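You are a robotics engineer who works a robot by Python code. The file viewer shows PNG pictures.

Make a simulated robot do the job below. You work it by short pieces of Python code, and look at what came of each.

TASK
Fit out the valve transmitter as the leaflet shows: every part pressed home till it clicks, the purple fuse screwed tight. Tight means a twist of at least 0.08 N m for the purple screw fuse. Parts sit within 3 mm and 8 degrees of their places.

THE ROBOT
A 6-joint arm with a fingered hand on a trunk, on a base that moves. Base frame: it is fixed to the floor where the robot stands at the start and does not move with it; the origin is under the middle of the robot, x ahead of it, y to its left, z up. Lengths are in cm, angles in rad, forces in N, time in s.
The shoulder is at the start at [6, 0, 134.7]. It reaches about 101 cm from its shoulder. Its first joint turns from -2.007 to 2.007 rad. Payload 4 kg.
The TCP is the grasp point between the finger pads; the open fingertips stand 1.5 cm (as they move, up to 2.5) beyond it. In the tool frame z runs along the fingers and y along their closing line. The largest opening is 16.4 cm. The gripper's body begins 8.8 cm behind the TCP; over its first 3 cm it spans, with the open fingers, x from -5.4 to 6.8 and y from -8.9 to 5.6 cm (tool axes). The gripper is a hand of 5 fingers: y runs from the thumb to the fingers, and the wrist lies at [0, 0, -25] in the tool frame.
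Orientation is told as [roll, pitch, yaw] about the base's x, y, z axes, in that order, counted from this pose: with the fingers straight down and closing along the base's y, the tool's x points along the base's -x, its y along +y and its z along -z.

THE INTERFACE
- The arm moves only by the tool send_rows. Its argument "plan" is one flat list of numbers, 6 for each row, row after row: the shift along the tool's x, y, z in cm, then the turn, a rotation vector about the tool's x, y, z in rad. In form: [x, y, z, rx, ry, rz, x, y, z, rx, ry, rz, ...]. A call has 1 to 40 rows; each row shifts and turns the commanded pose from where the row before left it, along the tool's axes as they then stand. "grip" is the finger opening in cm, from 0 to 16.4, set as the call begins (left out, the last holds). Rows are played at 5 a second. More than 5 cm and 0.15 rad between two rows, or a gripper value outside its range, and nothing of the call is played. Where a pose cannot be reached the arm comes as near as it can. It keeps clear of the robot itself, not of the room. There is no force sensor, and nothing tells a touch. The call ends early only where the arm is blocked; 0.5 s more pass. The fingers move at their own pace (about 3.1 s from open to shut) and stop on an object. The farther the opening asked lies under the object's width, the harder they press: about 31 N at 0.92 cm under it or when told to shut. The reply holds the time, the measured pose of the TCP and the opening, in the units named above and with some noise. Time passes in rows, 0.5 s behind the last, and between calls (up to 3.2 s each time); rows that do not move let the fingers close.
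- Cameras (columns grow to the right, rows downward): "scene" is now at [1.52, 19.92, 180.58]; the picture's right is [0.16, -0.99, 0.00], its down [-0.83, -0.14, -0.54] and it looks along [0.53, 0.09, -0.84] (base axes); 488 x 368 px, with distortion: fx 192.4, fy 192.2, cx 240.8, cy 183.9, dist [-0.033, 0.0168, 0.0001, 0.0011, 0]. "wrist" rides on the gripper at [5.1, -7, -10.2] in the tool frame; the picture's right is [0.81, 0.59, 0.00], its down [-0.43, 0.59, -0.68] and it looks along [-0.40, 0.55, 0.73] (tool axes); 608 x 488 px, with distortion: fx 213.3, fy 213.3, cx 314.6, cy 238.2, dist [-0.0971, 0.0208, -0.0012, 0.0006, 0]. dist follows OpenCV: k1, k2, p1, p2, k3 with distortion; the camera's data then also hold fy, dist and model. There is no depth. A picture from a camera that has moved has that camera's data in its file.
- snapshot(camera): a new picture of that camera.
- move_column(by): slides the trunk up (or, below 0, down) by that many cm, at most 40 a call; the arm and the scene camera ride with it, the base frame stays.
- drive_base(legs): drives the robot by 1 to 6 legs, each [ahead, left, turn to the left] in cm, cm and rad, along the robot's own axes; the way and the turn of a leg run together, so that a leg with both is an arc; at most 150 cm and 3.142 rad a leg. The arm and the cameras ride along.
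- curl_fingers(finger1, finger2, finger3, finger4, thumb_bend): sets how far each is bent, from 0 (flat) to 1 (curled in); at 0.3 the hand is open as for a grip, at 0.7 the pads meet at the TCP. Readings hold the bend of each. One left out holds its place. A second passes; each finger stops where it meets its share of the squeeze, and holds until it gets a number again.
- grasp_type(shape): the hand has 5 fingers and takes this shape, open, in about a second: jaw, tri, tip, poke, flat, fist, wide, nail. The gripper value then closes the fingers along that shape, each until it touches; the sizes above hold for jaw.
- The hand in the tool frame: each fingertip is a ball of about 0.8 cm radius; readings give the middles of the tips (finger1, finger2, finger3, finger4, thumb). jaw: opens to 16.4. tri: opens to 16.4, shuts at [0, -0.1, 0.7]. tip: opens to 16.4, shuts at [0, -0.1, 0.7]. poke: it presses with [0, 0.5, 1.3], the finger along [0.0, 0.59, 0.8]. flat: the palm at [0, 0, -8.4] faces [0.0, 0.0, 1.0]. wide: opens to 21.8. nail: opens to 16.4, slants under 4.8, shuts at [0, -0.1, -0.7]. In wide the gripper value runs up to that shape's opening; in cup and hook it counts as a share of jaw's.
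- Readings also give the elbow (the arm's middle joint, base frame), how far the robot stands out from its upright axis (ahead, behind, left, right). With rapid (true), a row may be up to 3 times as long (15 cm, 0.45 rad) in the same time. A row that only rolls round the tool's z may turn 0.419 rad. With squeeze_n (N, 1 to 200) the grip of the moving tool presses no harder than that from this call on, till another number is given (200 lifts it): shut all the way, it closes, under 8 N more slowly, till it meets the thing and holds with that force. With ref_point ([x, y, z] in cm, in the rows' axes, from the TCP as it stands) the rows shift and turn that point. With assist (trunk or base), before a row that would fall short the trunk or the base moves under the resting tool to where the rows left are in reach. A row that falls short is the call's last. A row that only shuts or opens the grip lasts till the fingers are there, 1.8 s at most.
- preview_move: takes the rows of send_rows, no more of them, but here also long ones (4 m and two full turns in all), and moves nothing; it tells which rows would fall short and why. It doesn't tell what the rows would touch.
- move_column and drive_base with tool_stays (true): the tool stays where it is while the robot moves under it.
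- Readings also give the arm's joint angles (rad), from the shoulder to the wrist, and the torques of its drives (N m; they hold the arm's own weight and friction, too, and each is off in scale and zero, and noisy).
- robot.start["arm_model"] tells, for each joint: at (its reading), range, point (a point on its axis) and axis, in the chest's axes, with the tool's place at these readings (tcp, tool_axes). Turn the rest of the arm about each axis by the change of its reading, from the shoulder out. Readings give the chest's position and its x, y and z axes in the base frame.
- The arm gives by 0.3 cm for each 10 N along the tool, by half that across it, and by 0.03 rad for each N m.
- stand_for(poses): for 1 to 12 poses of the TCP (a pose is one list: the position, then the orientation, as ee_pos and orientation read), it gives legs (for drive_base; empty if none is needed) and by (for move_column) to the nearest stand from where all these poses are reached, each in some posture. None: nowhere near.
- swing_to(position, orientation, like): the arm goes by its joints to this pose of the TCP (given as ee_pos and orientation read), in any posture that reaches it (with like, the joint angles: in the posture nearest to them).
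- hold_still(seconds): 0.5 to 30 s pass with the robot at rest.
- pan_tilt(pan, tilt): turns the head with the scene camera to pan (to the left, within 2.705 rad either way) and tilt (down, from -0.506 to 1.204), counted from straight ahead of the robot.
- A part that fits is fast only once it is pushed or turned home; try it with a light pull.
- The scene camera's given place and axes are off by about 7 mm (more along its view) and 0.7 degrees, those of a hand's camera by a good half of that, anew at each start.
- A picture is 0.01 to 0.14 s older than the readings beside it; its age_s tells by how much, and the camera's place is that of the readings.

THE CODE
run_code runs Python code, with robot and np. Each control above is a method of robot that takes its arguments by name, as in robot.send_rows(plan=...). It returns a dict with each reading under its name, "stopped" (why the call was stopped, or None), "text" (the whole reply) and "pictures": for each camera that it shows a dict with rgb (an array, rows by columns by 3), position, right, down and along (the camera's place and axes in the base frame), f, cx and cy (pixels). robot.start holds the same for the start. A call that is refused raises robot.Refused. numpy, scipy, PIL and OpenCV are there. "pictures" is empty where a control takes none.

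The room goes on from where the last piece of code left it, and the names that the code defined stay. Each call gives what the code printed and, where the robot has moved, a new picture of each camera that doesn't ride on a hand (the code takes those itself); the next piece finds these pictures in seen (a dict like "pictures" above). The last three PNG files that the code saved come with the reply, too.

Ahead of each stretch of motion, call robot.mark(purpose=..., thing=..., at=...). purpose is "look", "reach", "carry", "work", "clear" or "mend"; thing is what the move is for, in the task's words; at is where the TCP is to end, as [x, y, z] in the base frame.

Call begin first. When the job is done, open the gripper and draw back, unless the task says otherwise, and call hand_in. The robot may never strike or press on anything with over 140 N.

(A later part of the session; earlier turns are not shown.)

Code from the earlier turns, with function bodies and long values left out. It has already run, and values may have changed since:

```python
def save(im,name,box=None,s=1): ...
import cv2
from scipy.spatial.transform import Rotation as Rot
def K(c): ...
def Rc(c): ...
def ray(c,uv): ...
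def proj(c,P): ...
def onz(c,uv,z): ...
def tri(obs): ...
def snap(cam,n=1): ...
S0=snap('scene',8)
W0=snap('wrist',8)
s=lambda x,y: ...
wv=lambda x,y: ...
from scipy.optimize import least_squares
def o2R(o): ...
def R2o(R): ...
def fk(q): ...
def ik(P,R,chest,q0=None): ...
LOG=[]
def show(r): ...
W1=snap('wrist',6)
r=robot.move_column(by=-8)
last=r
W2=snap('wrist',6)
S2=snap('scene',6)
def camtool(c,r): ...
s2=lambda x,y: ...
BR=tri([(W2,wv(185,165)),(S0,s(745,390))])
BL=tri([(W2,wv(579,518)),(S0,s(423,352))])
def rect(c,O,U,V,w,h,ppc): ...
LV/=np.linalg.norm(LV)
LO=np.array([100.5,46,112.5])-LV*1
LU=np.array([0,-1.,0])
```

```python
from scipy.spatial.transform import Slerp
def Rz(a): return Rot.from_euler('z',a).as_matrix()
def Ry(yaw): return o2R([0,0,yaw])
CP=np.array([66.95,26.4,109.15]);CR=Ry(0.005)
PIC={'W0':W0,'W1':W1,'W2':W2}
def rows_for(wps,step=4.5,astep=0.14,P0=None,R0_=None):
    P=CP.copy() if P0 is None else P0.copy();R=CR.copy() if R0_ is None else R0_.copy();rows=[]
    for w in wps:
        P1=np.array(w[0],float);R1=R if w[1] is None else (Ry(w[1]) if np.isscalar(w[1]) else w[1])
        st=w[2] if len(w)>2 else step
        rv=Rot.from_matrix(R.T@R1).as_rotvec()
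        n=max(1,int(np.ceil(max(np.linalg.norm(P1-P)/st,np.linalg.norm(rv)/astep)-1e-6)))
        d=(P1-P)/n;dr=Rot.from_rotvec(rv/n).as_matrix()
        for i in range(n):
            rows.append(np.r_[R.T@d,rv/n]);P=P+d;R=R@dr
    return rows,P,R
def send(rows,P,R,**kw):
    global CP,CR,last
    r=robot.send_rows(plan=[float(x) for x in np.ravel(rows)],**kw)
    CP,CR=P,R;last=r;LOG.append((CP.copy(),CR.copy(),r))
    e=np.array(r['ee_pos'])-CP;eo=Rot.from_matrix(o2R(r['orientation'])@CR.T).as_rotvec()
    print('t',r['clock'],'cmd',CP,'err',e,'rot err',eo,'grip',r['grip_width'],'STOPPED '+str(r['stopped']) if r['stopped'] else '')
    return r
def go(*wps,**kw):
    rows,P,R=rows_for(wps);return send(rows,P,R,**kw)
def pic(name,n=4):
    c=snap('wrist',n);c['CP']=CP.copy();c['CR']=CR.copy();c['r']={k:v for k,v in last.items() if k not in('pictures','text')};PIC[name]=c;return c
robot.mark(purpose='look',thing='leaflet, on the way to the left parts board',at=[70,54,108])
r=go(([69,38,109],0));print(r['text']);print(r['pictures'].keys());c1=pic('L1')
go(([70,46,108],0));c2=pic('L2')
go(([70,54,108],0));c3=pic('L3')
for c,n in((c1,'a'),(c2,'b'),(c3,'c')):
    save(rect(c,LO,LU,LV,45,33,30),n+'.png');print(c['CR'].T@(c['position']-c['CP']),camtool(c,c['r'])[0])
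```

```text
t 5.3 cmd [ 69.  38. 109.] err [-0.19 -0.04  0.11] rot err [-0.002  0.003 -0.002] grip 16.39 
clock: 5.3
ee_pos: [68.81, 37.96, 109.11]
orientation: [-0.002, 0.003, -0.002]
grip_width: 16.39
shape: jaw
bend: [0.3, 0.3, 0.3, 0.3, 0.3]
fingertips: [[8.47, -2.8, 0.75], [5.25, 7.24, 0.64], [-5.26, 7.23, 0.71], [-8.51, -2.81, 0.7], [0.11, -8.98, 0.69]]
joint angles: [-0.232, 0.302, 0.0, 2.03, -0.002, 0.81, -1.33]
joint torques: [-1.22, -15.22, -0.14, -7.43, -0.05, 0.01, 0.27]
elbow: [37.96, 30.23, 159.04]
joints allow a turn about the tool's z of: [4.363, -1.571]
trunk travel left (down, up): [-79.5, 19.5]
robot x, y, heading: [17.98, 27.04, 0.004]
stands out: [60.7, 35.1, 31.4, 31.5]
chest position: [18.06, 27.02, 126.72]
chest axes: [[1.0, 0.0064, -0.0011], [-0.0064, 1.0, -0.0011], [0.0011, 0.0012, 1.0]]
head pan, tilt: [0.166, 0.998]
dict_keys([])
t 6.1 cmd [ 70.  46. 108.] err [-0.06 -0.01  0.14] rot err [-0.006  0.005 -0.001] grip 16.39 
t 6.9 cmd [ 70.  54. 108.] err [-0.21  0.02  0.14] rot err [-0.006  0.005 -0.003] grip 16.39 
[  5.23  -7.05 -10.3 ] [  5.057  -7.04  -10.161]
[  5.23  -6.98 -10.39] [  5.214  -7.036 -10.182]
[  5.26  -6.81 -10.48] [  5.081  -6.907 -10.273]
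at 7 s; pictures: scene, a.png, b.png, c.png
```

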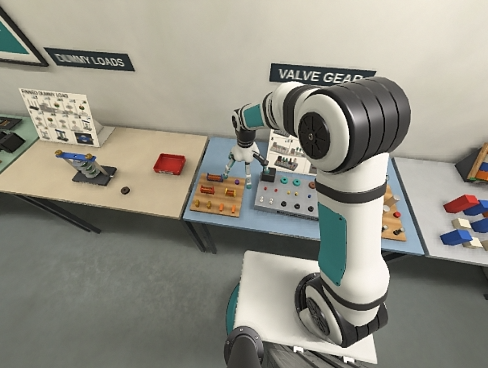

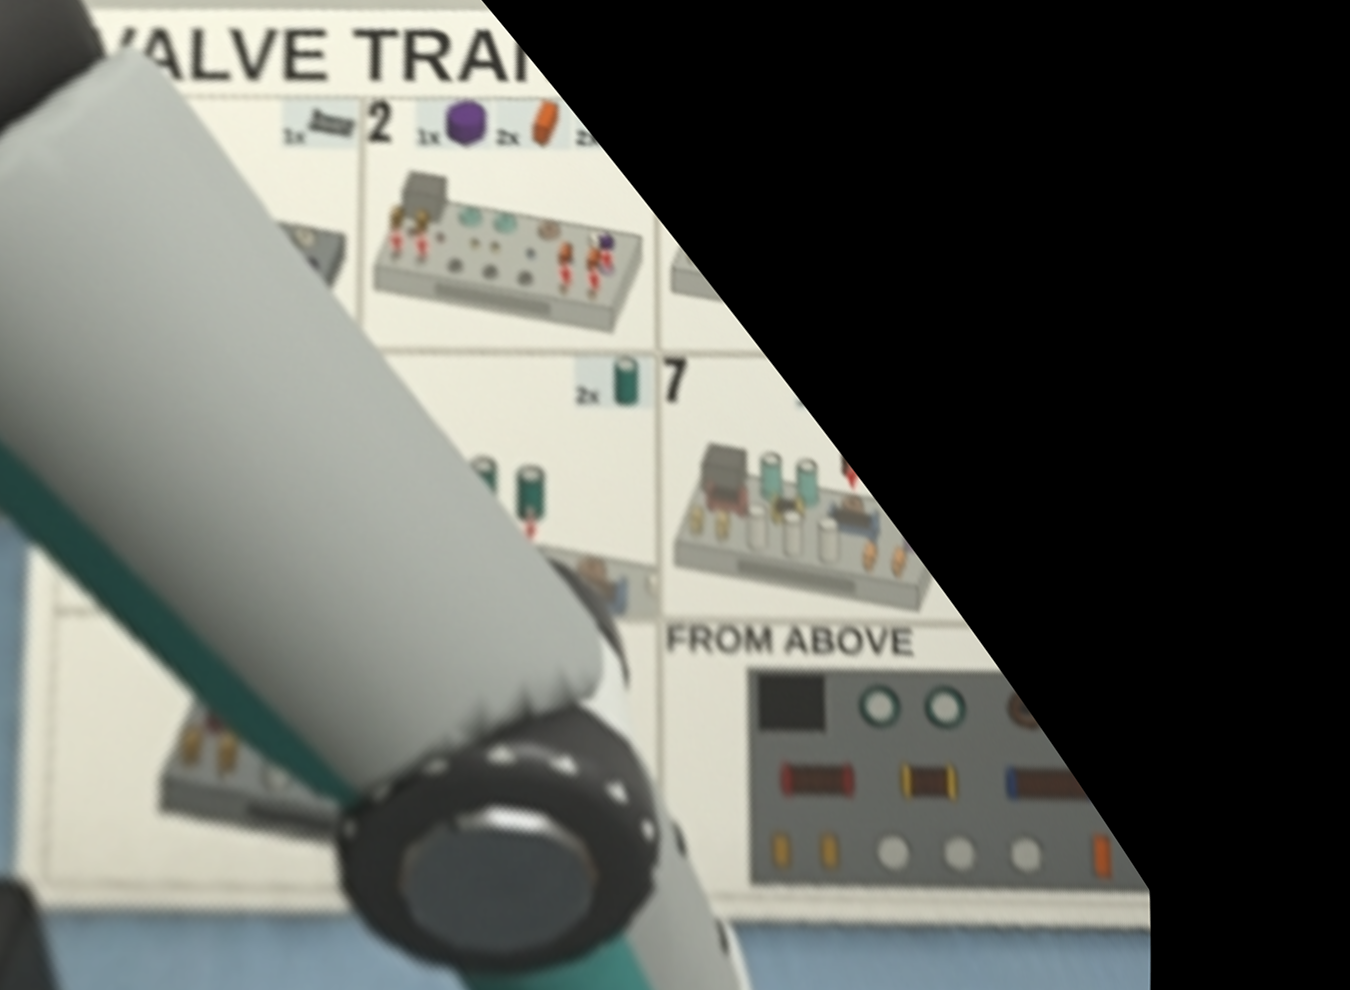

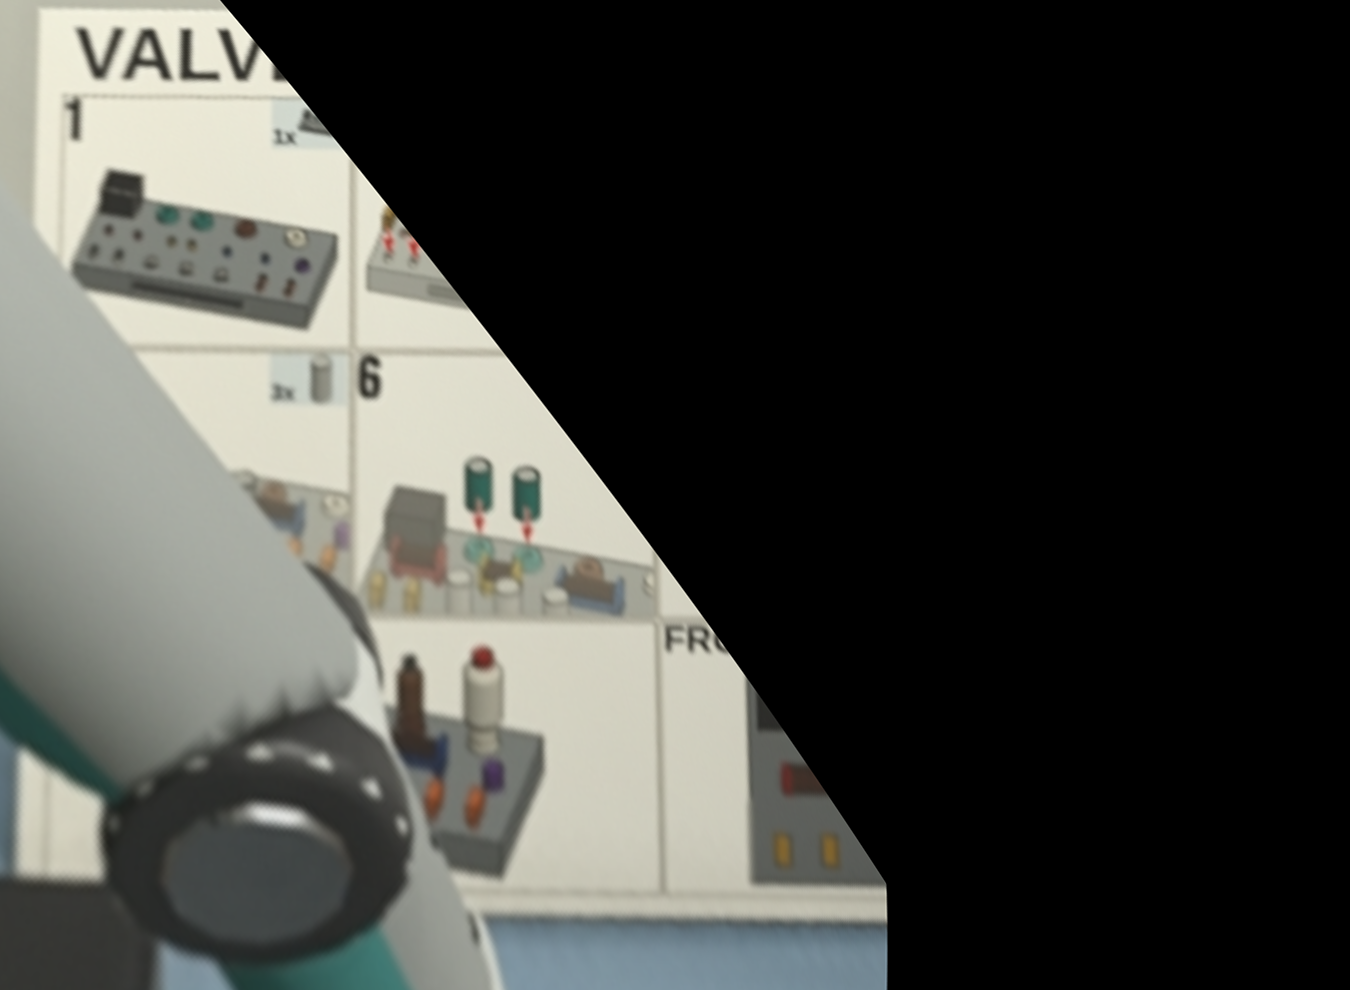

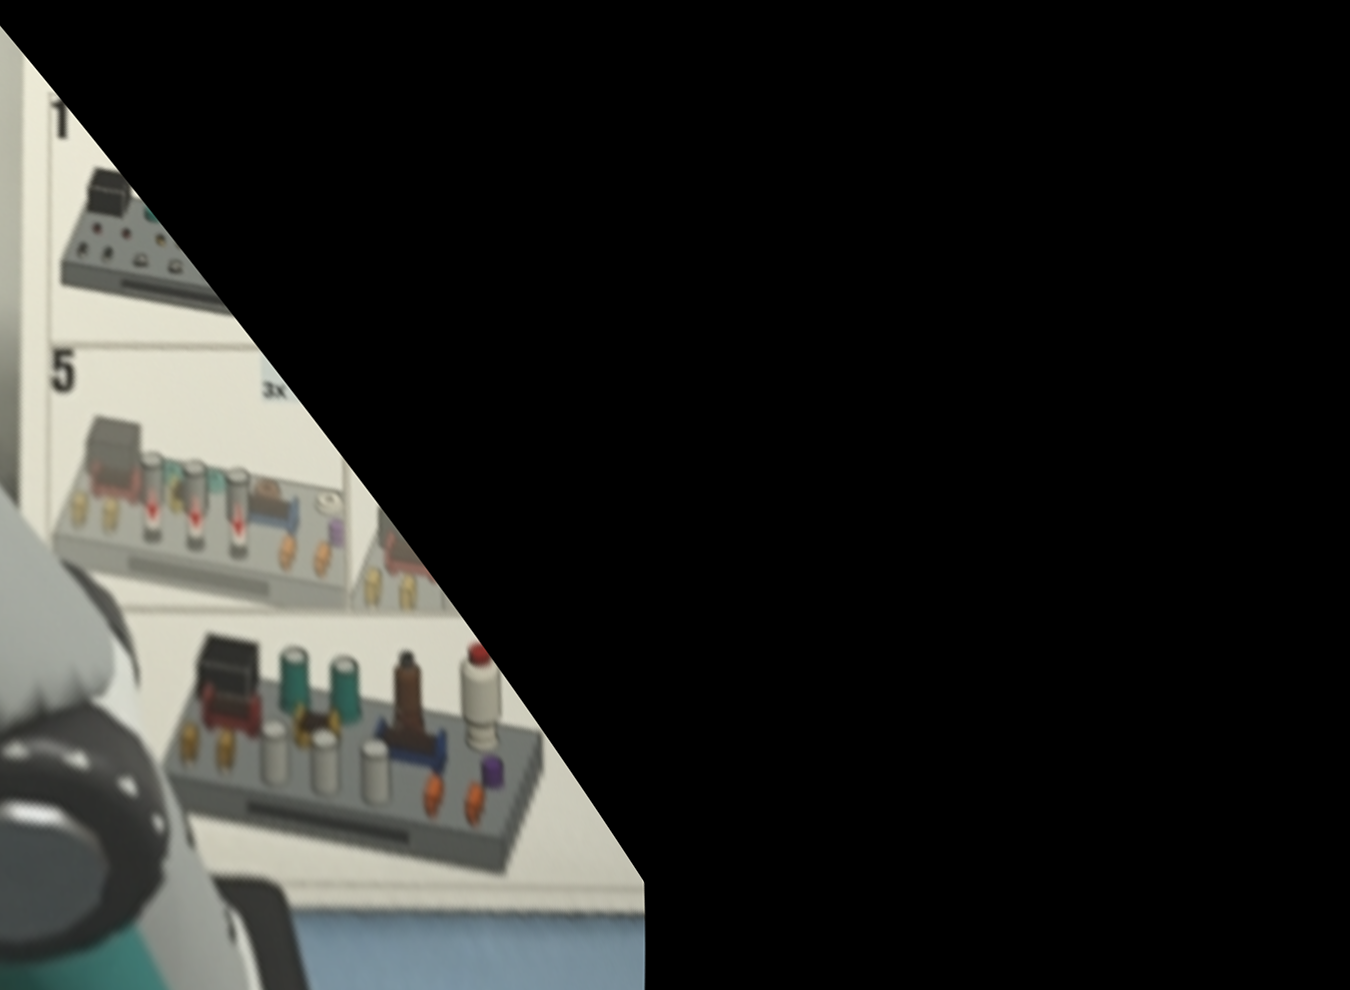

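```python
for c,n in((c1,'a'),(c2,'b'),(c3,'c')):
    save(c['rgb'],n+'.png',(130,0,480,340),4)
```

```text
at 7 s; pictures: a.png, b.png, c.png
```

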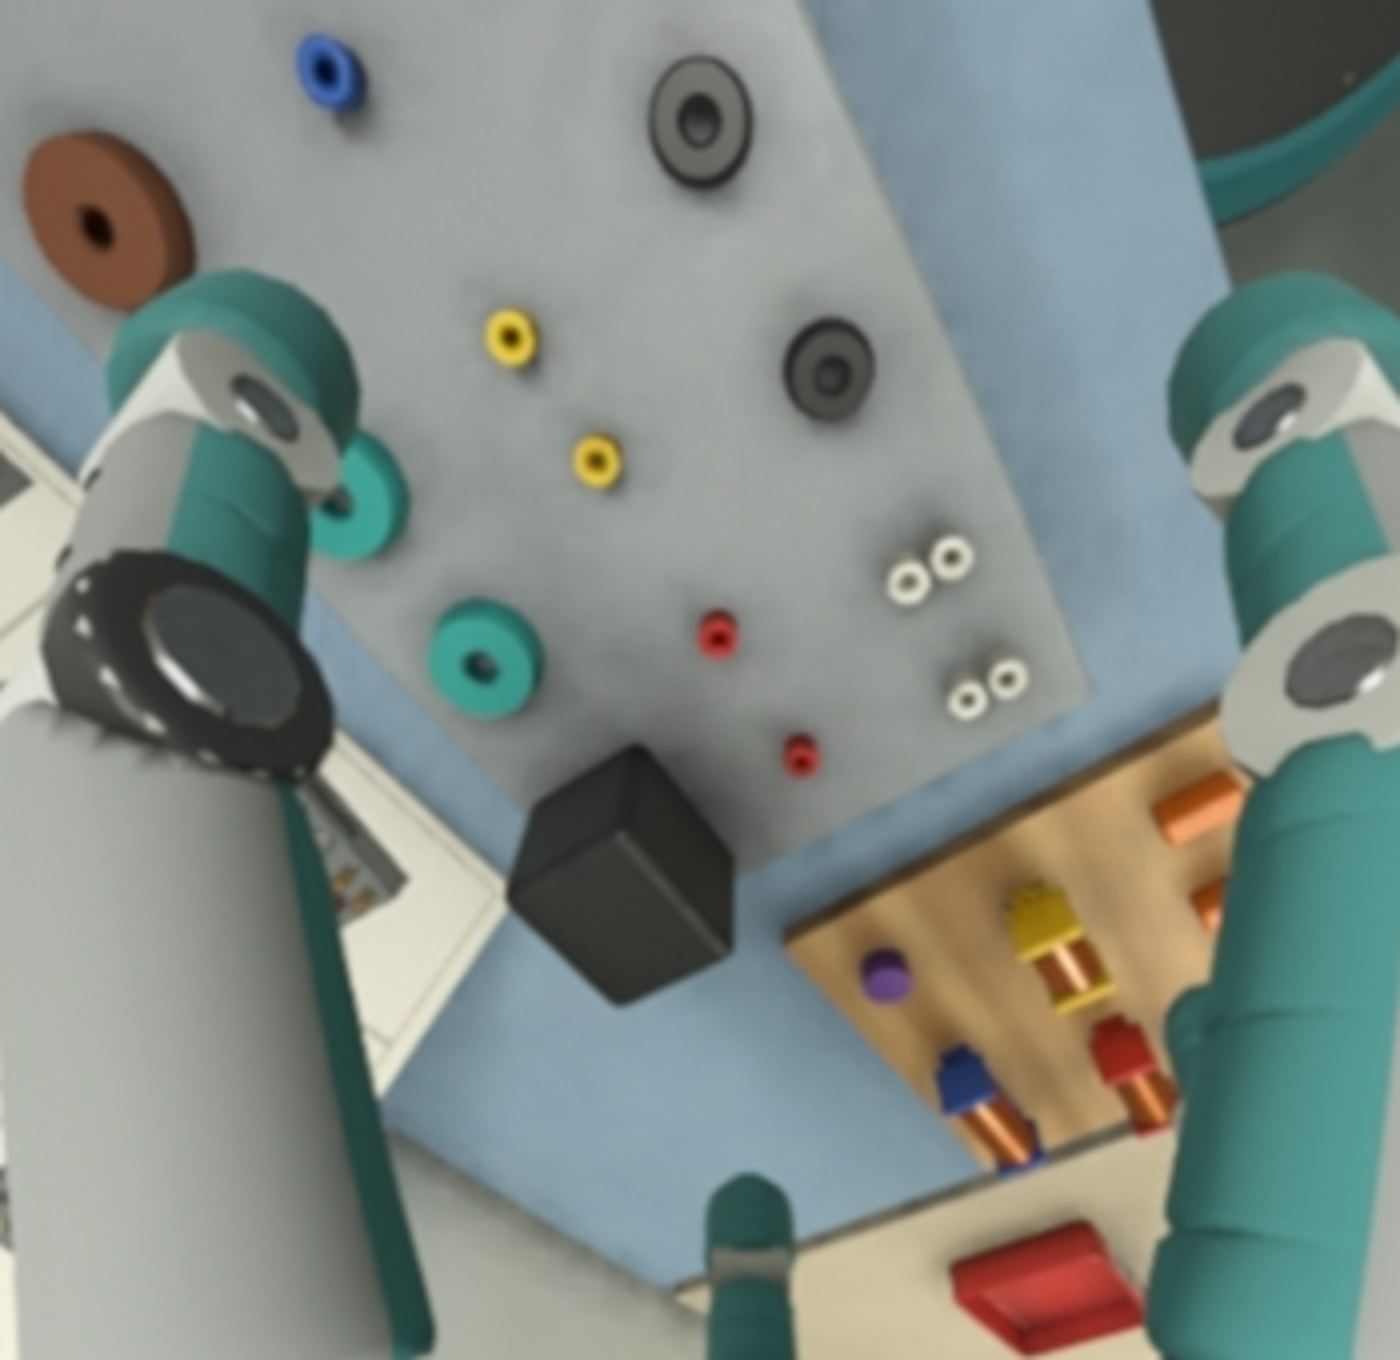

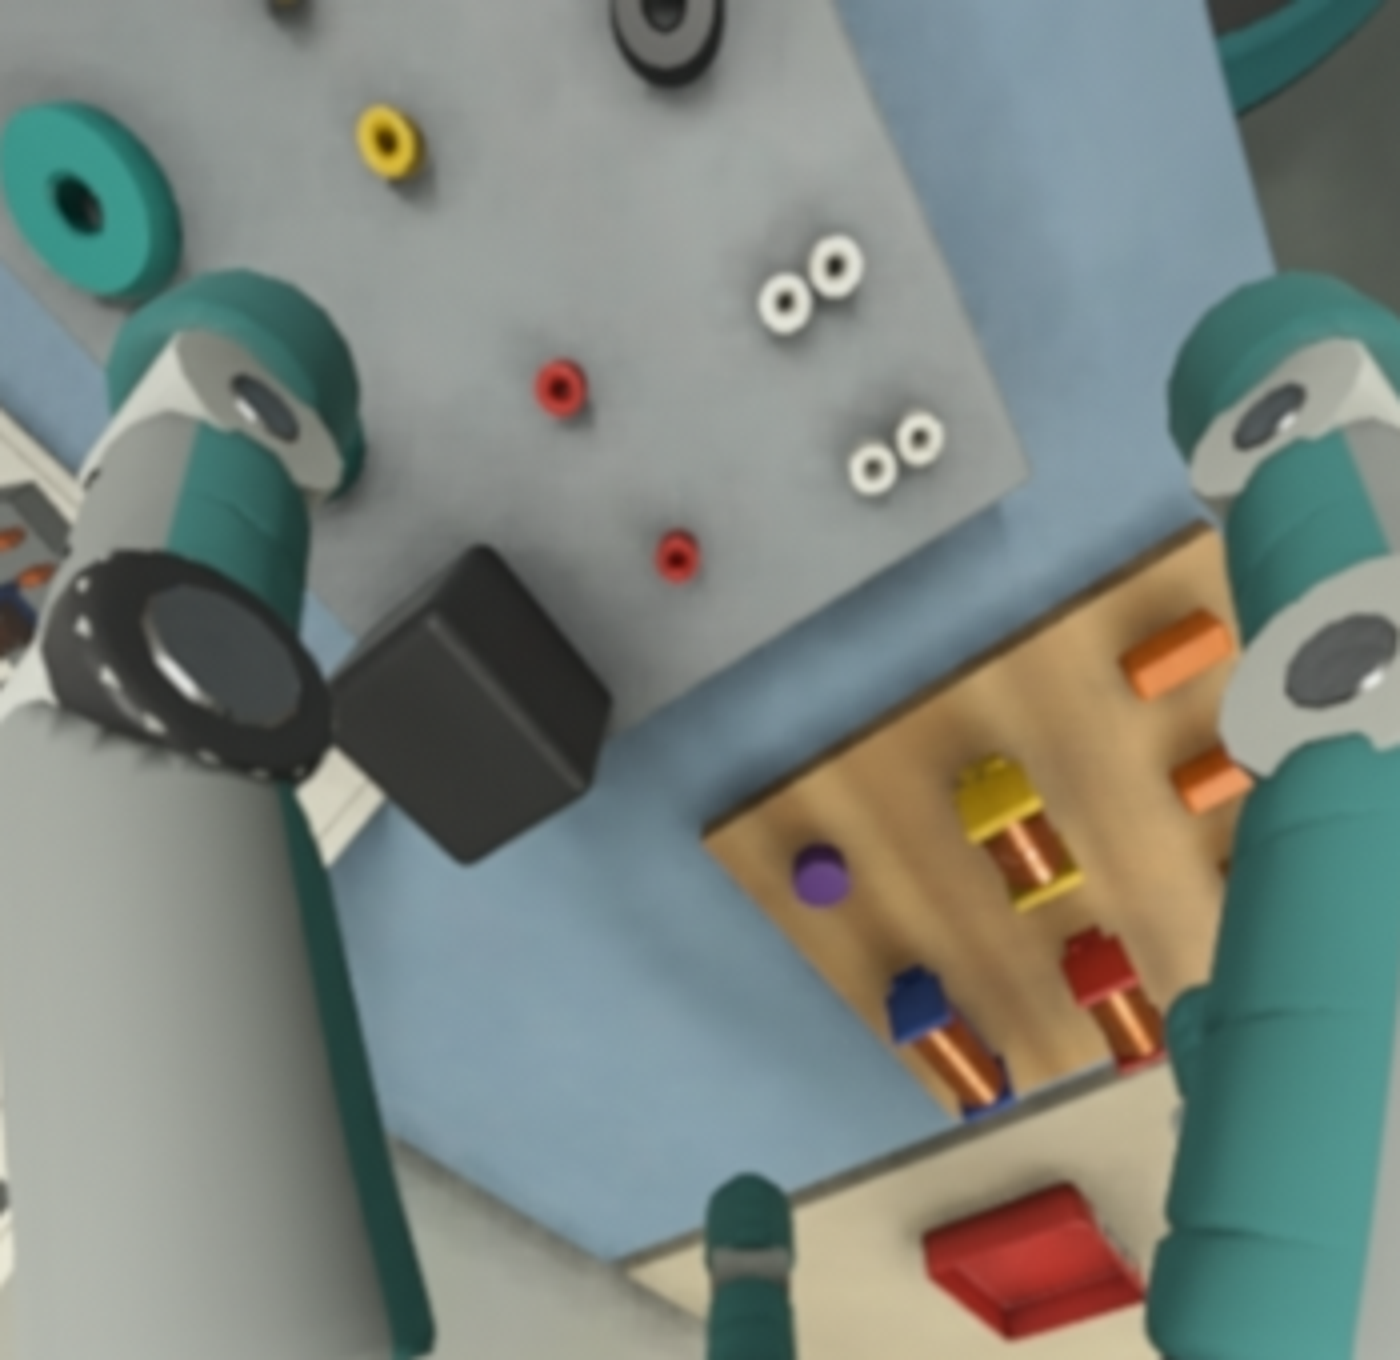

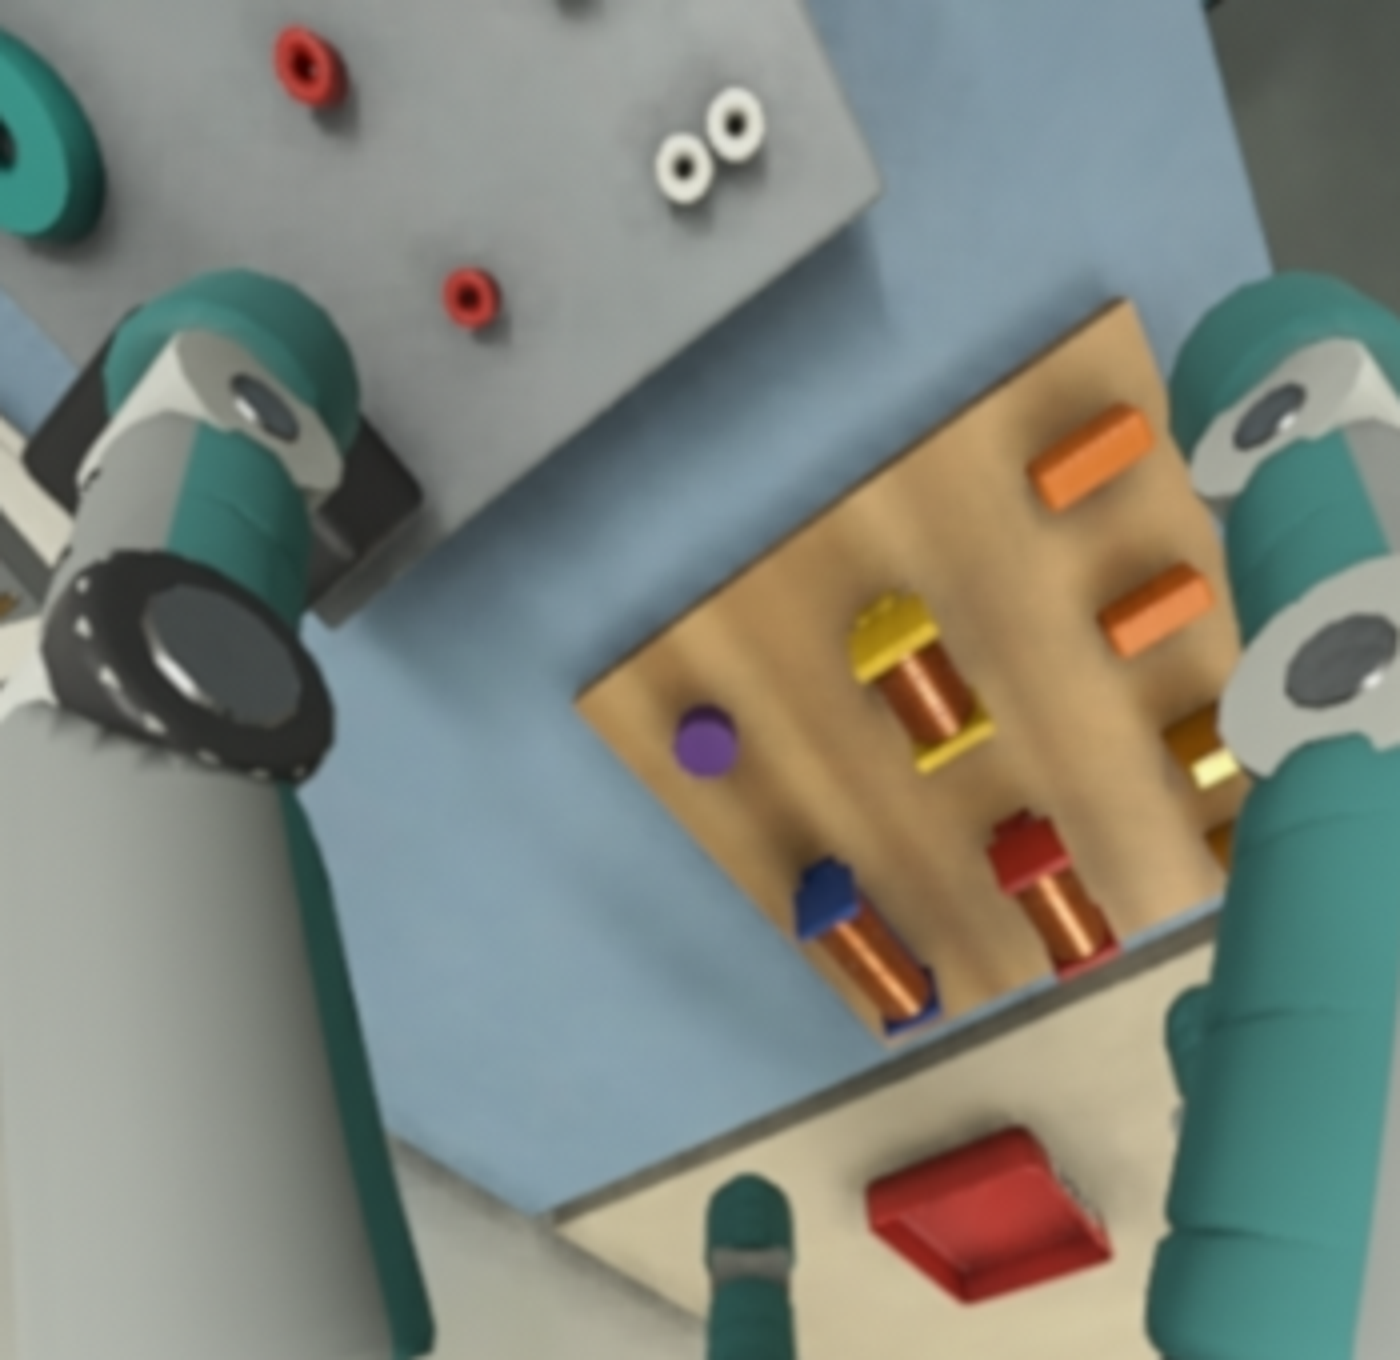

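```python
f4=lambda x,y:(130+(x+.5)/4-.5,(y+.5)/4-.5)
f2=lambda x,y:((x+.5)/2-.5,(y+.5)/2-.5)
f3=lambda x,y:(90+(x+.5)/3-.5,20+(y+.5)/3-.5)
OBS={}
def add(v,f,d):
    for k,p in d.items(): OBS.setdefault(k,{})[v]=np.array(f(*p))
add('W2',f2,dict(pur=(373,15),o1f=(583,25),o1b=(545,60),b1=(477,158),b2=(557,269),brown=(458,314),t1=(538,402),t2=(589,457),y1=(617,352),y2=(645,391),r1=(685,446),r2=(713,486),k1=(644,187),k2=(697,284),k3=(738,362),w1b=(762,431),w1f=(780,424),w2b=(781,469),w2f=(798,461)))
add('W1',f2,dict(pur=(438,43),o1f=(594,50),o1b=(565,76),b1=(510,151),b2=(572,240),brown=(489,277),t1=(553,354),t2=(594,405),y1=(619,311),y2=(643,345),r1=(677,396),r2=(701,433),k1=(641,173),k2=(683,252),k3=(719,319),w1b=(741,382),w1f=(756,374),w2b=(759,415),w2f=(774,409)))
add('L1',f4,dict(b2=(324,70),brown=(96,228),t2=(481,666),y1=(511,337),y2=(597,461),r1=(718,637),r2=(801,761),k2=(699,120),k3=(830,372),w1b=(909,582),w1f=(952,556),w2b=(967,700),w2f=(1008,678),fuse=(886,982)))
add('L2',f4,dict(t1=(77,203),y2=(387,141),r1=(560,389),r2=(677,559),w1b=(785,302),w1f=(835,265),w2b=(873,468),w2f=(920,437),fuse=(821,881)))
add('L3',f4,dict(r1=(303,66),r2=(468,298),w2b=(684,167),w2f=(735,123),fuse=(706,747)))
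add('W0',f3,dict(pur=(531,627),white=(489,692),brown=(564,750),t1=(619,797),b1=(588,682),b2=(640,732),o1f=(663,632),o1b=(638,645),o2f=(622,584),o2b=(596,598),y1=(681,772),y2=(702,793)))
PT={}
for k,o in OBS.items():
    if len(o)>1:
        P,res=tri([(PIC[v],uv) for v,uv in o.items()]);PT[k]=P;print(k,P,dict(zip(o,res)))
```

```text
pur [69.106  9.71  92.81 ] {'W2': array([0.8, 3.5]), 'W1': array([-0.8, -2.5]), 'W0': array([ 0.3, -0. ])}
o1f [61.793 15.601 92.814] {'W2': array([-0.7,  3.3]), 'W1': array([-0.3, -2.4]), 'W0': array([ 0.5, -0. ])}
o1b [63.99  15.507 92.826] {'W2': array([-0.4,  3.2]), 'W1': array([-0.3, -2.4]), 'W0': array([ 0.4, -0. ])}
b1 [69.539 16.311 92.673] {'W2': array([-0.1,  2.9]), 'W1': array([-0.3, -2.1]), 'W0': array([ 0.3, -0.1])}
b2 [69.7   23.028 93.041] {'W2': array([0.1, 1.2]), 'W1': array([-0.3, -2.6]), 'L1': array([0. , 2.7]), 'W0': array([0.3, 0.2])}
brown [76.639 21.23  92.907] {'W2': array([-0.1,  0.5]), 'W1': array([-0.1, -2.5]), 'L1': array([0.9, 2.8]), 'W0': array([0. , 0.4])}
t1 [76.948 29.083 93.125] {'W2': array([-0. ,  0.6]), 'W1': array([-0.1, -1.9]), 'L2': array([0.4, 2.2]), 'W0': array([0.2, 0.4])}
t2 [77.186 35.216 93.324] {'W2': array([-0.2,  0.9]), 'W1': array([ 0.4, -1.6]), 'L1': array([-0.2,  1.3])}
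y1 [70.068 29.389 93.036] {'W2': array([-0.3,  1.1]), 'W1': array([-0.1, -2.3]), 'L1': array([-0.4,  2.1]), 'W0': array([0.4, 0.1])}
y2 [70.189 32.92  93.173] {'W2': array([-0.1,  1.1]), 'W1': array([-0.3, -1.9]), 'L1': array([-0.5,  0.9]), 'L2': array([-0.3,  0.9]), 'W0': array([0.6, 0.1])}
r1 [70.518 39.021 93.052] {'W2': array([-0.2,  1.5]), 'W1': array([-0.1, -1.5]), 'L1': array([-0.1,  0.5]), 'L2': array([-0.1,  0.6]), 'L3': array([ 0.8, -0.9])}
r2 [70.838 44.245 92.944] {'W2': array([-0.4,  1.1]), 'W1': array([ 0.1, -1. ]), 'L1': array([-0.1,  0.1]), 'L2': array([-0.1,  0.6]), 'L3': array([ 0.7, -0.6])}
k1 [63.868 24.226 77.844] {'W2': array([-0.3,  0.1]), 'W1': array([ 0.3, -0.1])}
k2 [63.464 28.739 92.802] {'W2': array([-0. ,  1.5]), 'W1': array([ 0.7, -1.8]), 'L1': array([-1.1,  1.2])}
k3 [63.79  34.984 92.689] {'W2': array([-0.1,  1.2]), 'W1': array([ 0.5, -1.5]), 'L1': array([-0.5,  0.9])}
w1b [64.807 40.852 93.502] {'W2': array([-0. ,  1.4]), 'W1': array([ 0.6, -1.9]), 'L1': array([-0.4,  0.7]), 'L2': array([-0.4,  0.6])}
w1f [63.395 40.9   93.585] {'W2': array([-0.2,  1.1]), 'W1': array([ 0.4, -1.5]), 'L1': array([-0.3,  0.8]), 'L2': array([-0.2,  0.2])}
w2b [65.071 45.426 93.269] {'W2': array([-0.2,  0.4]), 'W1': array([ 0.5, -1. ]), 'L1': array([0.1, 0.4]), 'L2': array([-0.4,  1.2]), 'L3': array([-0.3, -0.7])}
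w2f [63.628 45.498 93.287] {'W2': array([-0.3,  0.9]), 'W1': array([ 0.1, -1.3]), 'L1': array([0.1, 0.4]), 'L2': array([-0. ,  1.1]), 'L3': array([ 0.3, -1. ])}
fuse [75.415 59.526 88.451] {'L1': array([ 0.2, -0. ]), 'L2': array([-0.4,  0.1]), 'L3': array([ 0.1, -0.1])}
at 7 s; pictures: none, as the robot has not moved
```

```python
from scipy.ndimage import gaussian_filter
from scipy.spatial import ConvexHull
def pj(c,P):
    q=(np.atleast_2d(P)-c['position'])@Rc(c)
    x=q[:,0]/q[:,2];y=q[:,1]/q[:,2];r2=x*x+y*y;k=c['dist'];d=1+k[0]*r2+k[1]*r2*r2
    return np.c_[c['f']*(x*d+2*k[2]*x*y+k[3]*(r2+2*x*x))+c['cx'],c['fy']*(y*d+k[2]*(r2+2*y*y)+2*k[3]*x*y)+c['cy']]
TH=np.linspace(0,2*np.pi,32,endpoint=False)
def circ(C,r,R=None):
    L=np.c_[r*np.cos(TH),r*np.sin(TH),0*TH]*1.003
    return np.array(C)+(L if R is None else L@R.T)
class ROI:
    def __init__(s,c,box,S=2):
        x0,y0,x1,y1=[int(round(v)) for v in box];H,W=c['rgb'].shape[:2]
        s.box=(max(x0,0),max(y0,0),min(x1,W),min(y1,H));x0,y0,x1,y1=s.box;s.S=S;s.c=c
        s.img=c['rgb'][y0:y1,x0:x1].astype(float);s.h,s.w=s.img.shape[:2]
        X,Y=np.meshgrid(x0-.5+(np.arange(s.w*S)+.5)/S,y0-.5+(np.arange(s.h*S)+.5)/S)
        s.G=np.c_[X.ravel(),Y.ravel(),np.ones(X.size)].astype(np.float32);s.shape=X.shape
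        s.X,s.Y=np.meshgrid(np.linspace(-1,1,s.w),np.linspace(-1,1,s.h))
    def sd(s,P3):
        uv=pj(s.c,P3)
        E=ConvexHull(uv,qhull_options='QJ').equations.astype(np.float32)
        return (s.G@E.T).max(1).reshape(s.shape)
    def cov(s,P3): return np.clip(.5-s.sd(P3)*s.S,0,1)
    def down(s,m,sig):
        m=cv2.GaussianBlur(m.astype(np.float32),(0,0),sig*s.S)
        return m.reshape(s.h,s.S,s.w,s.S).mean((1,3))
    def solve(s,maps,wt=None):
        A=np.stack([m.ravel() for m in maps],1).astype(float);b=s.img.reshape(-1,3)
        w=np.ones(len(A)) if wt is None else wt.ravel()
        co=np.linalg.solve((A*w[:,None]**2).T@A+1e-4*np.eye(A.shape[1]),(A*w[:,None]**2).T@b)
        s.model=(A@co).reshape(s.h,s.w,3);s.co=co
        return ((A@co-b)*w[:,None]).ravel()
def paint(covs):
    out=[];rem=np.ones_like(covs[0])
    for m in covs[::-1]:
        out.append(m*rem);rem=rem*(1-m)
    return [rem]+out[::-1]
def lm(f,x0,steps,n=12):
    x=np.array(x0,float);steps=np.array(steps,float);r=f(x);lam=1e-3
    for it in range(n):
        J=np.stack([(f(x+np.eye(len(x))[i]*steps[i])-r) for i in range(len(x))],1)
        ok=False
        for t in range(5):
            H=J.T@J;dx=-np.linalg.solve(H+lam*np.diag(np.diag(H))+1e-9*np.eye(len(x)),J.T@r);dx=np.clip(dx,-15,15)
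            r2=f(x+dx*steps)
            if r2@r2<r@r: x=x+dx*steps;r=r2;lam/=4;ok=True;break
            lam*=8
        if not ok or np.abs(dx).max()<.1: break
    r=f(x);return x,np.sqrt(np.mean(r**2))
ZC=92.0
def fit_socket(c,P,Ro,ri,h=.8,others=(),free=True,mask=None):
    P=np.array(P,float);uv=pj(c,np.r_[circ(P,Ro+.2),circ(P-[0,0,h],Ro+.2)])
    roi=ROI(c,(*(uv.min(0)-2),*(uv.max(0)+3)))
    wt=roi.down(roi.cov(np.r_[circ(P,Ro+.3),circ(P-[0,0,h*.5],Ro+.3)]),1)
    for o in others: wt=wt*(1-roi.down(roi.cov(np.r_[circ(o,Ro+.12),circ(o-np.array([0,0,h]),Ro+.12)]),.7))
    if mask is not None: x0,y0,x1,y1=roi.box;wt=wt*mask[y0:y1,x0:x1]
    def f(x):
        C=P+[x[0],x[1],0];a,b=(x[3],x[4]) if free else (Ro,ri);sg=max(.4,x[2])
        wall=roi.cov(np.r_[circ(C,a),circ(C-[0,0,h],a)]);top=roi.cov(circ(C,a));hole=roi.cov(circ(C,b));bot=roi.cov(circ(C-[0,0,h],b))*hole
        L=[roi.down(m,sg) for m in paint([wall,top,hole,bot])]
        ao=roi.down(roi.cov(circ(C-[0,0,h],a*1.2)),3)
        X,Y=roi.X,roi.Y
        return roi.solve(L+[L[0]*X,L[0]*Y,L[0]*ao,L[1]*X,L[1]*Y],wt)
    x,e=lm(f,[0,0,1.,Ro,ri] if free else [0,0,1.],[.01,.01,.05,.01,.01] if free else [.01,.01,.05])
    C=P+[x[0],x[1],0];return pj(c,C)[0],x,e,roi
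def tile(rois,name,sz=130,nc=10):
    T=[np.vstack([cv2.resize(np.clip(a,0,255).astype(np.uint8),(sz,sz),interpolation=cv2.INTER_CUBIC) for a in(r.img,r.model)]) for r in rois]
    while len(T)%nc: T.append(T[0]*0)
    save(np.vstack([np.hstack(T[i:i+nc]) for i in range(0,len(T),nc)]),name)
SZ=dict(pur=(1.2,.45),o=(.6,.22),w=(.6,.2),b=(.55,.22),y=(.6,.22),r=(.5,.22),k=(1.1,.45),t=(1.6,.45),brown=(1.7,.4),white=(1.8,.4))
sz=lambda k:SZ.get(k,SZ.get(k[0]))
import time;t0=time.time()
FO={};rois=[]
for k,o in OBS.items():
    if k=='fuse':continue
    for v,uv in o.items():
        if v in('W1',):continue
        c=PIC[v];P=onz(c,uv,92.9)
        oth=[onz(c,OBS[k[:2]+('f' if k[2]=='b' else 'b')][v],92.9)] if k[0] in 'wo' and len(k)==3 else []
        u,x,e,roi=fit_socket(c,P,*sz(k),others=oth);FO.setdefault(k,{})[v]=u;rois.append(roi)
        print(k,v,np.round(u-uv,1),x[2:],round(e,1))
print(time.time()-t0);tile(rois,'a.png',100,14)
```

```text
pur W2 [-0.8  0.1] [2.388 1.099 0.435] 6.4
pur W0 [-0.4  0.8] [1.593 1.025 0.421] 2.0
o1f W2 [-0.5 -0.4] [1.555 0.684 0.264] 5.8
o1f W0 [0.1 1. ] [0.992 0.493 0.092] 1.3
o1b W2 [-0.7 -0.3] [1.419 0.668 0.268] 5.7
o1b W0 [-0.1  0.7] [1.041 0.601 0.142] 1.0
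b1 W2 [-0.7  0.3] [0.841 0.58  0.262] 3.3
b1 W0 [-0.1  1. ] [0.939 0.551 0.113] 0.5
b2 W2 [-0.1  0.6] [0.831 0.616 0.268] 2.5
b2 L1 [0.3 0.4] [1.17  0.636 0.256] 4.7
b2 W0 [-0.2  0.6] [1.014 0.549 0.295] 0.5
brown W2 [ 0.2 -0.1] [1.165 1.711 0.396] 3.0
brown L1 [ 0.2 -0.1] [1.367 1.761 0.395] 4.9
brown W0 [0.1 0.4] [1.3   1.589 0.527] 2.7
t1 W2 [ 0.  -0.2] [1.09  1.689 0.531] 2.3
t1 L2 [-0.1  0.5] [1.301 1.71  0.545] 3.0
t1 W0 [-0.2  0.4] [1.026 1.582 0.63 ] 1.7
t2 W2 [-0.2  0.1] [1.3   1.797 0.503] 2.3
t2 L1 [-0.1  0.2] [1.151 1.696 0.55 ] 3.2
y1 W2 [-0.1  0.4] [1.234 0.49  0.369] 2.4
y1 L1 [-0.7  0.4] [1.294 0.594 0.309] 5.1
y1 W0 [-0.1  0.1] [1.088 0.594 0.168] 1.4
y2 W2 [-0.   0.7] [1.545 0.51  0.266] 2.1
y2 L1 [-0.5  0.4] [1.228 0.571 0.354] 4.1
y2 L2 [-0.4  0.1] [1.28  0.634 0.274] 5.9
y2 W0 [-0.   0.4] [1.207 0.485 0.365] 0.9
r1 W2 [0.1 1.3] [1.126 0.541 0.352] 1.5
r1 L1 [-0.   0.2] [0.98  0.618 0.258] 2.2
r1 L2 [-0.5  0.2] [0.969 0.551 0.288] 4.2
r1 L3 [0.1 0.1] [1.358 0.631 0.264] 4.9
r2 W2 [0.  1.2] [1.479 0.619 0.478] 1.8
r2 L1 [0. 0.] [1.518 0.553 0.261] 2.4
r2 L2 [-0.1  0.2] [1.567 0.567 0.226] 3.1
r2 L3 [-0.3  0. ] [1.073 0.575 0.289] 4.0
k1 W2 [0.2 0.3] [0.953 1.102 0.525] 5.1
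k2 W2 [0.4 0.9] [1.172 1.078 0.482] 3.5
k2 L1 [0.2 0.7] [0.967 1.095 0.485] 7.2
k3 W2 [0.7 2.2] [1.216 1.129 0.383] 3.0
k3 L1 [0.1 0.2] [1.02  1.095 0.515] 5.2
w1b W2 [-0.1 -0.1] [1.073 0.484 0.436] 3.0
w1b L1 [-0.2  0.3] [0.904 0.649 0.293] 3.4
w1b L2 [0. 0.] [0.931 0.599 0.232] 3.5
w1f W2 [-0.4 -0.3] [1.119 0.567 0.358] 1.7
w1f L1 [-0.1  0.6] [1.26  0.57  0.301] 2.8
w1f L2 [0.2 0.3] [0.946 0.604 0.252] 4.1
w2b W2 [ 0.1 -0.1] [0.716 0.699 0.255] 2.3
w2b L1 [0.2 0.2] [1.178 0.55  0.343] 3.0
w2b L2 [0.1 0.4] [0.772 0.615 0.278] 3.2
w2b L3 [-0.1  0.1] [1.128 0.639 0.224] 4.8
w2f W2 [-0.1  0.2] [0.904 0.619 0.299] 3.0
w2f L1 [-0.3  0.1] [1.347 0.52  0.363] 3.4
w2f L2 [0.  0.6] [0.891 0.619 0.258] 2.7
w2f L3 [0.  0.2] [1.066 0.683 0.227] 4.5
white W0 [-0.1  0.3] [0.721 1.665 0.444] 1.8
o2f W0 [-0.2  1. ] [0.993 0.587 0.125] 1.6
o2b W0 [-0.4  0.8] [1.008 0.615 0.231] 1.1
14.320903539657593
at 7 s; pictures: a.png
```

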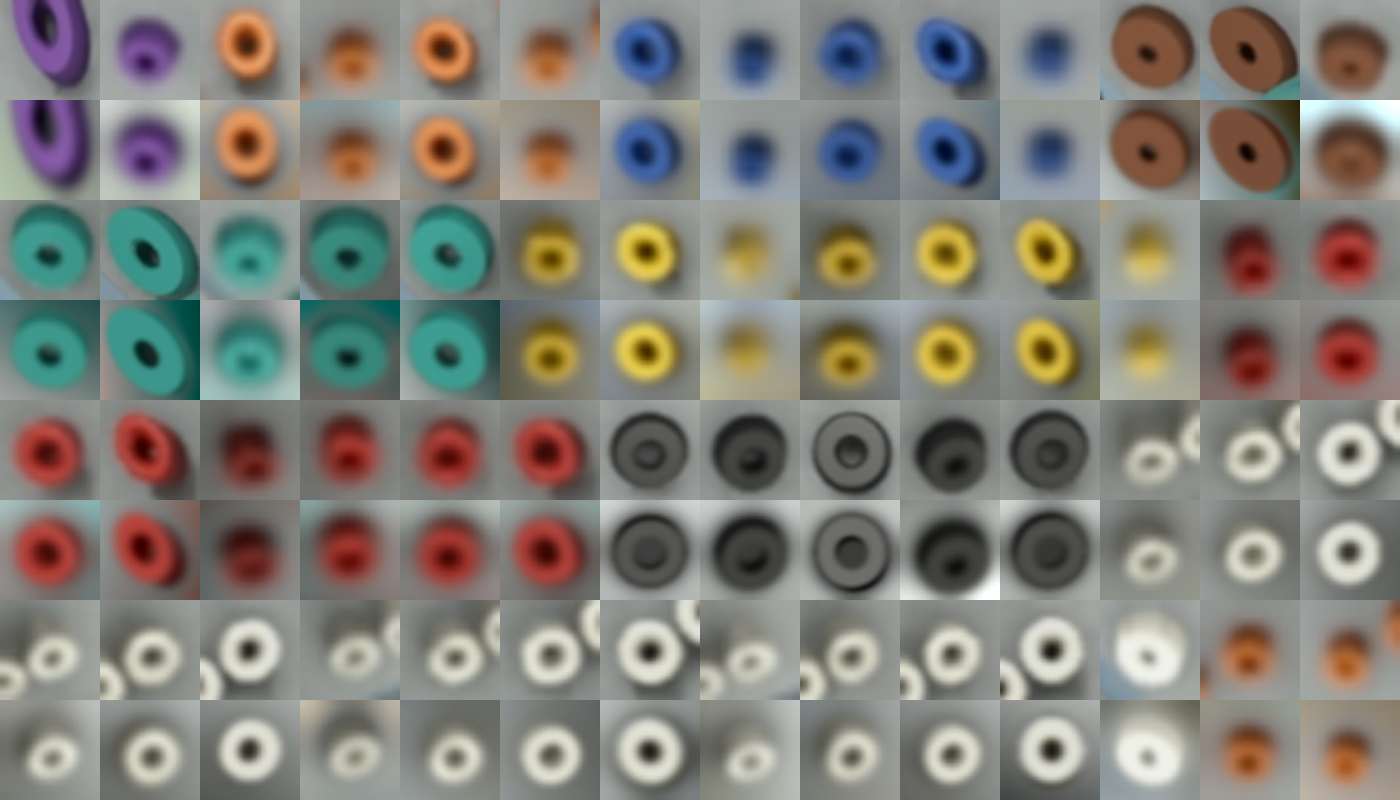

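```python
SZ=dict(pur=(1.15,.45),o=(.62,.25),w=(.62,.25),b=(.6,.26),y=(.6,.26),r=(.6,.26),k=(1.1,.5),t=(1.7,.53),brown=(1.72,.4),white=(1.72,.4))
FO={}
for k,o in OBS.items():
    if k=='fuse':continue
    for v,uv in o.items():
        c=PIC[v];P=onz(c,uv,92.9)
        oth=[onz(c,OBS[k[:2]+('f' if k[2]=='b' else 'b')][v],92.9)] if k[0] in 'wo' and len(k)==3 else []
        u,x,e,roi=fit_socket(c,P,*sz(k),others=oth,free=False)
        if np.linalg.norm(u-uv)>1.3 and k[0]=='k': u=uv+[.1,.4]
        FO.setdefault(k,{})[v]=u
MOUNT=np.zeros(6)  # rotvec (camera axes), shift (camera axes)
def adj(c,m=None,d=None):
    m=MOUNT if m is None else m
    R=Rc(c);p=c['position']+R@m[3:];R=R@Rot.from_rotvec(m[:3]).as_matrix()
    if d is not None: R=Rot.from_rotvec(d[:3]).as_matrix()@R;p=p+d[3:]
    o=dict(c);o['position']=p;o['right'],o['down'],o['along']=R.T;return o
def BA(FO,sp=.07,sr=.002,loose=('W0','W1'),zgroups=(),verbose=True,spx=.3):
    keys=[k for k in FO if len(FO[k])>1 or any(k in g for g in zgroups)];views=sorted({v for k in keys for v in FO[k]})
    P0=np.array([tri([(PIC[v],u) for v,u in FO[k].items()])[0] if len(FO[k])>2 else onz(PIC[list(FO[k])[0]],list(FO[k].values())[0],PT[k][2] if k in PT and PT[k][2]>85 else 92.9) for k in keys])
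    nv=len(views);byv={v:([i for i,k in enumerate(keys) if v in FO[k]],np.array([FO[k][v] for k in keys if v in FO[k]])) for v in views}
    def un(x): return x[:6],x[6:6+6*nv].reshape(nv,6),x[6+6*nv:].reshape(-1,3)
    def f(x,sep=False):
        m,D,P=un(x);r=[];rr={}
        for j,v in enumerate(views):
            e=pj(adj(PIC[v],m,D[j]),P[byv[v][0]])-byv[v][1];rr[v]=e;r.append(e.ravel()/spx)
            s_=4 if v in loose else 1
            r.append(np.r_[D[j,:3]/sr,D[j,3:]/sp]/s_)
        r.append(np.r_[m[:3]/.006,m[3:]/.25])
        for g in zgroups:
            z=np.array([P[keys.index(k),2] for k in g if k in keys]);r.append((z-z.mean())/.02)
        return rr if sep else np.concatenate(r)
    s_=least_squares(f,np.r_[MOUNT,np.zeros(6*nv),P0.ravel()],loss='soft_l1',f_scale=1.5,x_scale='jac',max_nfev=40)
    m,D,P=un(s_.x);rr=f(s_.x,True)
    if verbose:
        print('mount',np.round(m,4))
        for j,v in enumerate(views): print(v,np.round(D[j,:3],4),D[j,3:],'rms',np.sqrt((rr[v]**2).mean()).round(2),len(rr[v]))
    return m,dict(zip(views,D)),dict(zip(keys,P))
m,D,P=BA(FO,zgroups=[['o1f','o1b','o2f','o2b'],['w1b','w1f','w2b','w2f'],['b1','b2'],['r1','r2'],['y1','y2'],['k1','k2','k3'],['t1','t2'],['white','brown']])
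for k in P: print(k,P[k])
```

```text
mount [-0.001  0.002  0.001 -0.001  0.001  0.001]
L1 [ 0.    -0.001  0.004] [ 0.04  -0.008 -0.001] rms 0.13 13
L2 [ 0.    -0.001  0.   ] [0.02  0.031 0.003] rms 0.05 8
L3 [-0.001  0.001 -0.   ] [-0.047 -0.028 -0.014] rms 0.08 4
W0 [-0.001 -0.001 -0.001] [-0.248  0.007  0.004] rms 0.16 12
W1 [-0.001  0.001 -0.002] [-0.256 -0.29   0.006] rms 0.14 19
W2 [ 0.     0.    -0.002] [0.012 0.02  0.011] rms 0.11 19
pur [68.891  9.658 93.129]
o1f [61.59 15.56 93.2 ]
o1b [63.769 15.436 93.199]
b1 [69.267 16.224 93.114]
b2 [69.617 23.035 93.11 ]
brown [76.446 21.223 93.006]
t1 [76.88  29.066 93.061]
t2 [77.215 35.247 93.062]
y1 [69.961 29.338 93.135]
y2 [70.162 32.956 93.139]
r1 [70.488 39.061 93.13 ]
r2 [70.773 44.258 93.134]
k1 [63.052 22.572 92.733]
k2 [63.392 28.816 92.734]
k3 [63.722 35.01  92.732]
w1b [64.753 40.96  93.248]
w1f [63.35  41.051 93.248]
w2b [64.998 45.471 93.249]
w2f [63.593 45.543 93.246]
white [76.197 12.419 93.006]
o2f [61.345 10.601 93.2  ]
o2b [63.493 10.399 93.2  ]
at 7 s; pictures: none, as the robot has not moved
```

```python
SOCK=dict(P);VD=D
print(tri([(adj(PIC[v],m,D[v]),u) for v,u in OBS['fuse'].items()]))
robot.mark(purpose='reach',thing='purple screw fuse',at=[75.3,59.5,88.5])
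r=robot.grasp_type(shape='tri');last=r;print(r['bend'],r['fingertips'],r['grip_width'])
rows,Pn,Rn=rows_for([([74.5,60,101],0.5,1.0)])
r=send(rows,Pn,Rn,grip=5.0);print(r['text'])
c=pic('F1');save(c['rgb'],'a.png',None,2)
save(snap('scene',4)['rgb'],'b.png',(180,100,330,230),7)
```

```text
(array([75.253, 59.418, 88.742]), [array([0.2, 0. ]), array([-0.1, -0.2]), array([-0.1,  0.2])])
[0.08, 0.3, 0.3, 0.08, 0.27] [[10.87, -3.42, -0.69], [5.25, 7.24, 0.64], [-5.26, 7.23, 0.71], [-10.97, -3.45, -0.65], [0.11, -8.98, 0.69]] 16.39
t 10.6 cmd [ 74.5  60.  101. ] err [-0.23 -0.13 -0.17] rot err [-0.001  0.002  0.001] grip 5.21 
clock: 10.6
ee_pos: [74.27, 59.87, 100.83]
orientation: [0.0, 0.002, 0.501]
grip_width: 5.21
shape: tri
bend: [0.0, 0.59, 0.59, 0.0, 0.57]
fingertips: [[11.19, -3.57, -1.05], [1.76, 2.46, 0.62], [-1.78, 2.52, 0.54], [-11.22, -3.69, -0.96], [-0.04, -3.34, 0.61]]
joint angles: [-0.571, 0.754, 0.0, 1.538, 0.002, 0.85, -1.494]
joint torques: [-0.63, -22.69, -0.07, -8.39, 0.13, -0.04, 0.2]
elbow: [46.67, 41.85, 150.05]
joints allow a turn about the tool's z of: [4.363, -1.396]
trunk travel left (down, up): [-79.5, 19.5]
robot x, y, heading: [17.99, 27.04, 0.004]
stands out: [69.4, 35.1, 40.0, 31.5]
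chest position: [18.06, 27.23, 126.64]
chest axes: [[1.0, 0.0063, -0.0016], [-0.0063, 1.0, -0.0022], [0.0016, 0.0022, 1.0]]
head pan, tilt: [0.166, 0.998]
at 11 s; pictures: scene, a.png, b.png
```

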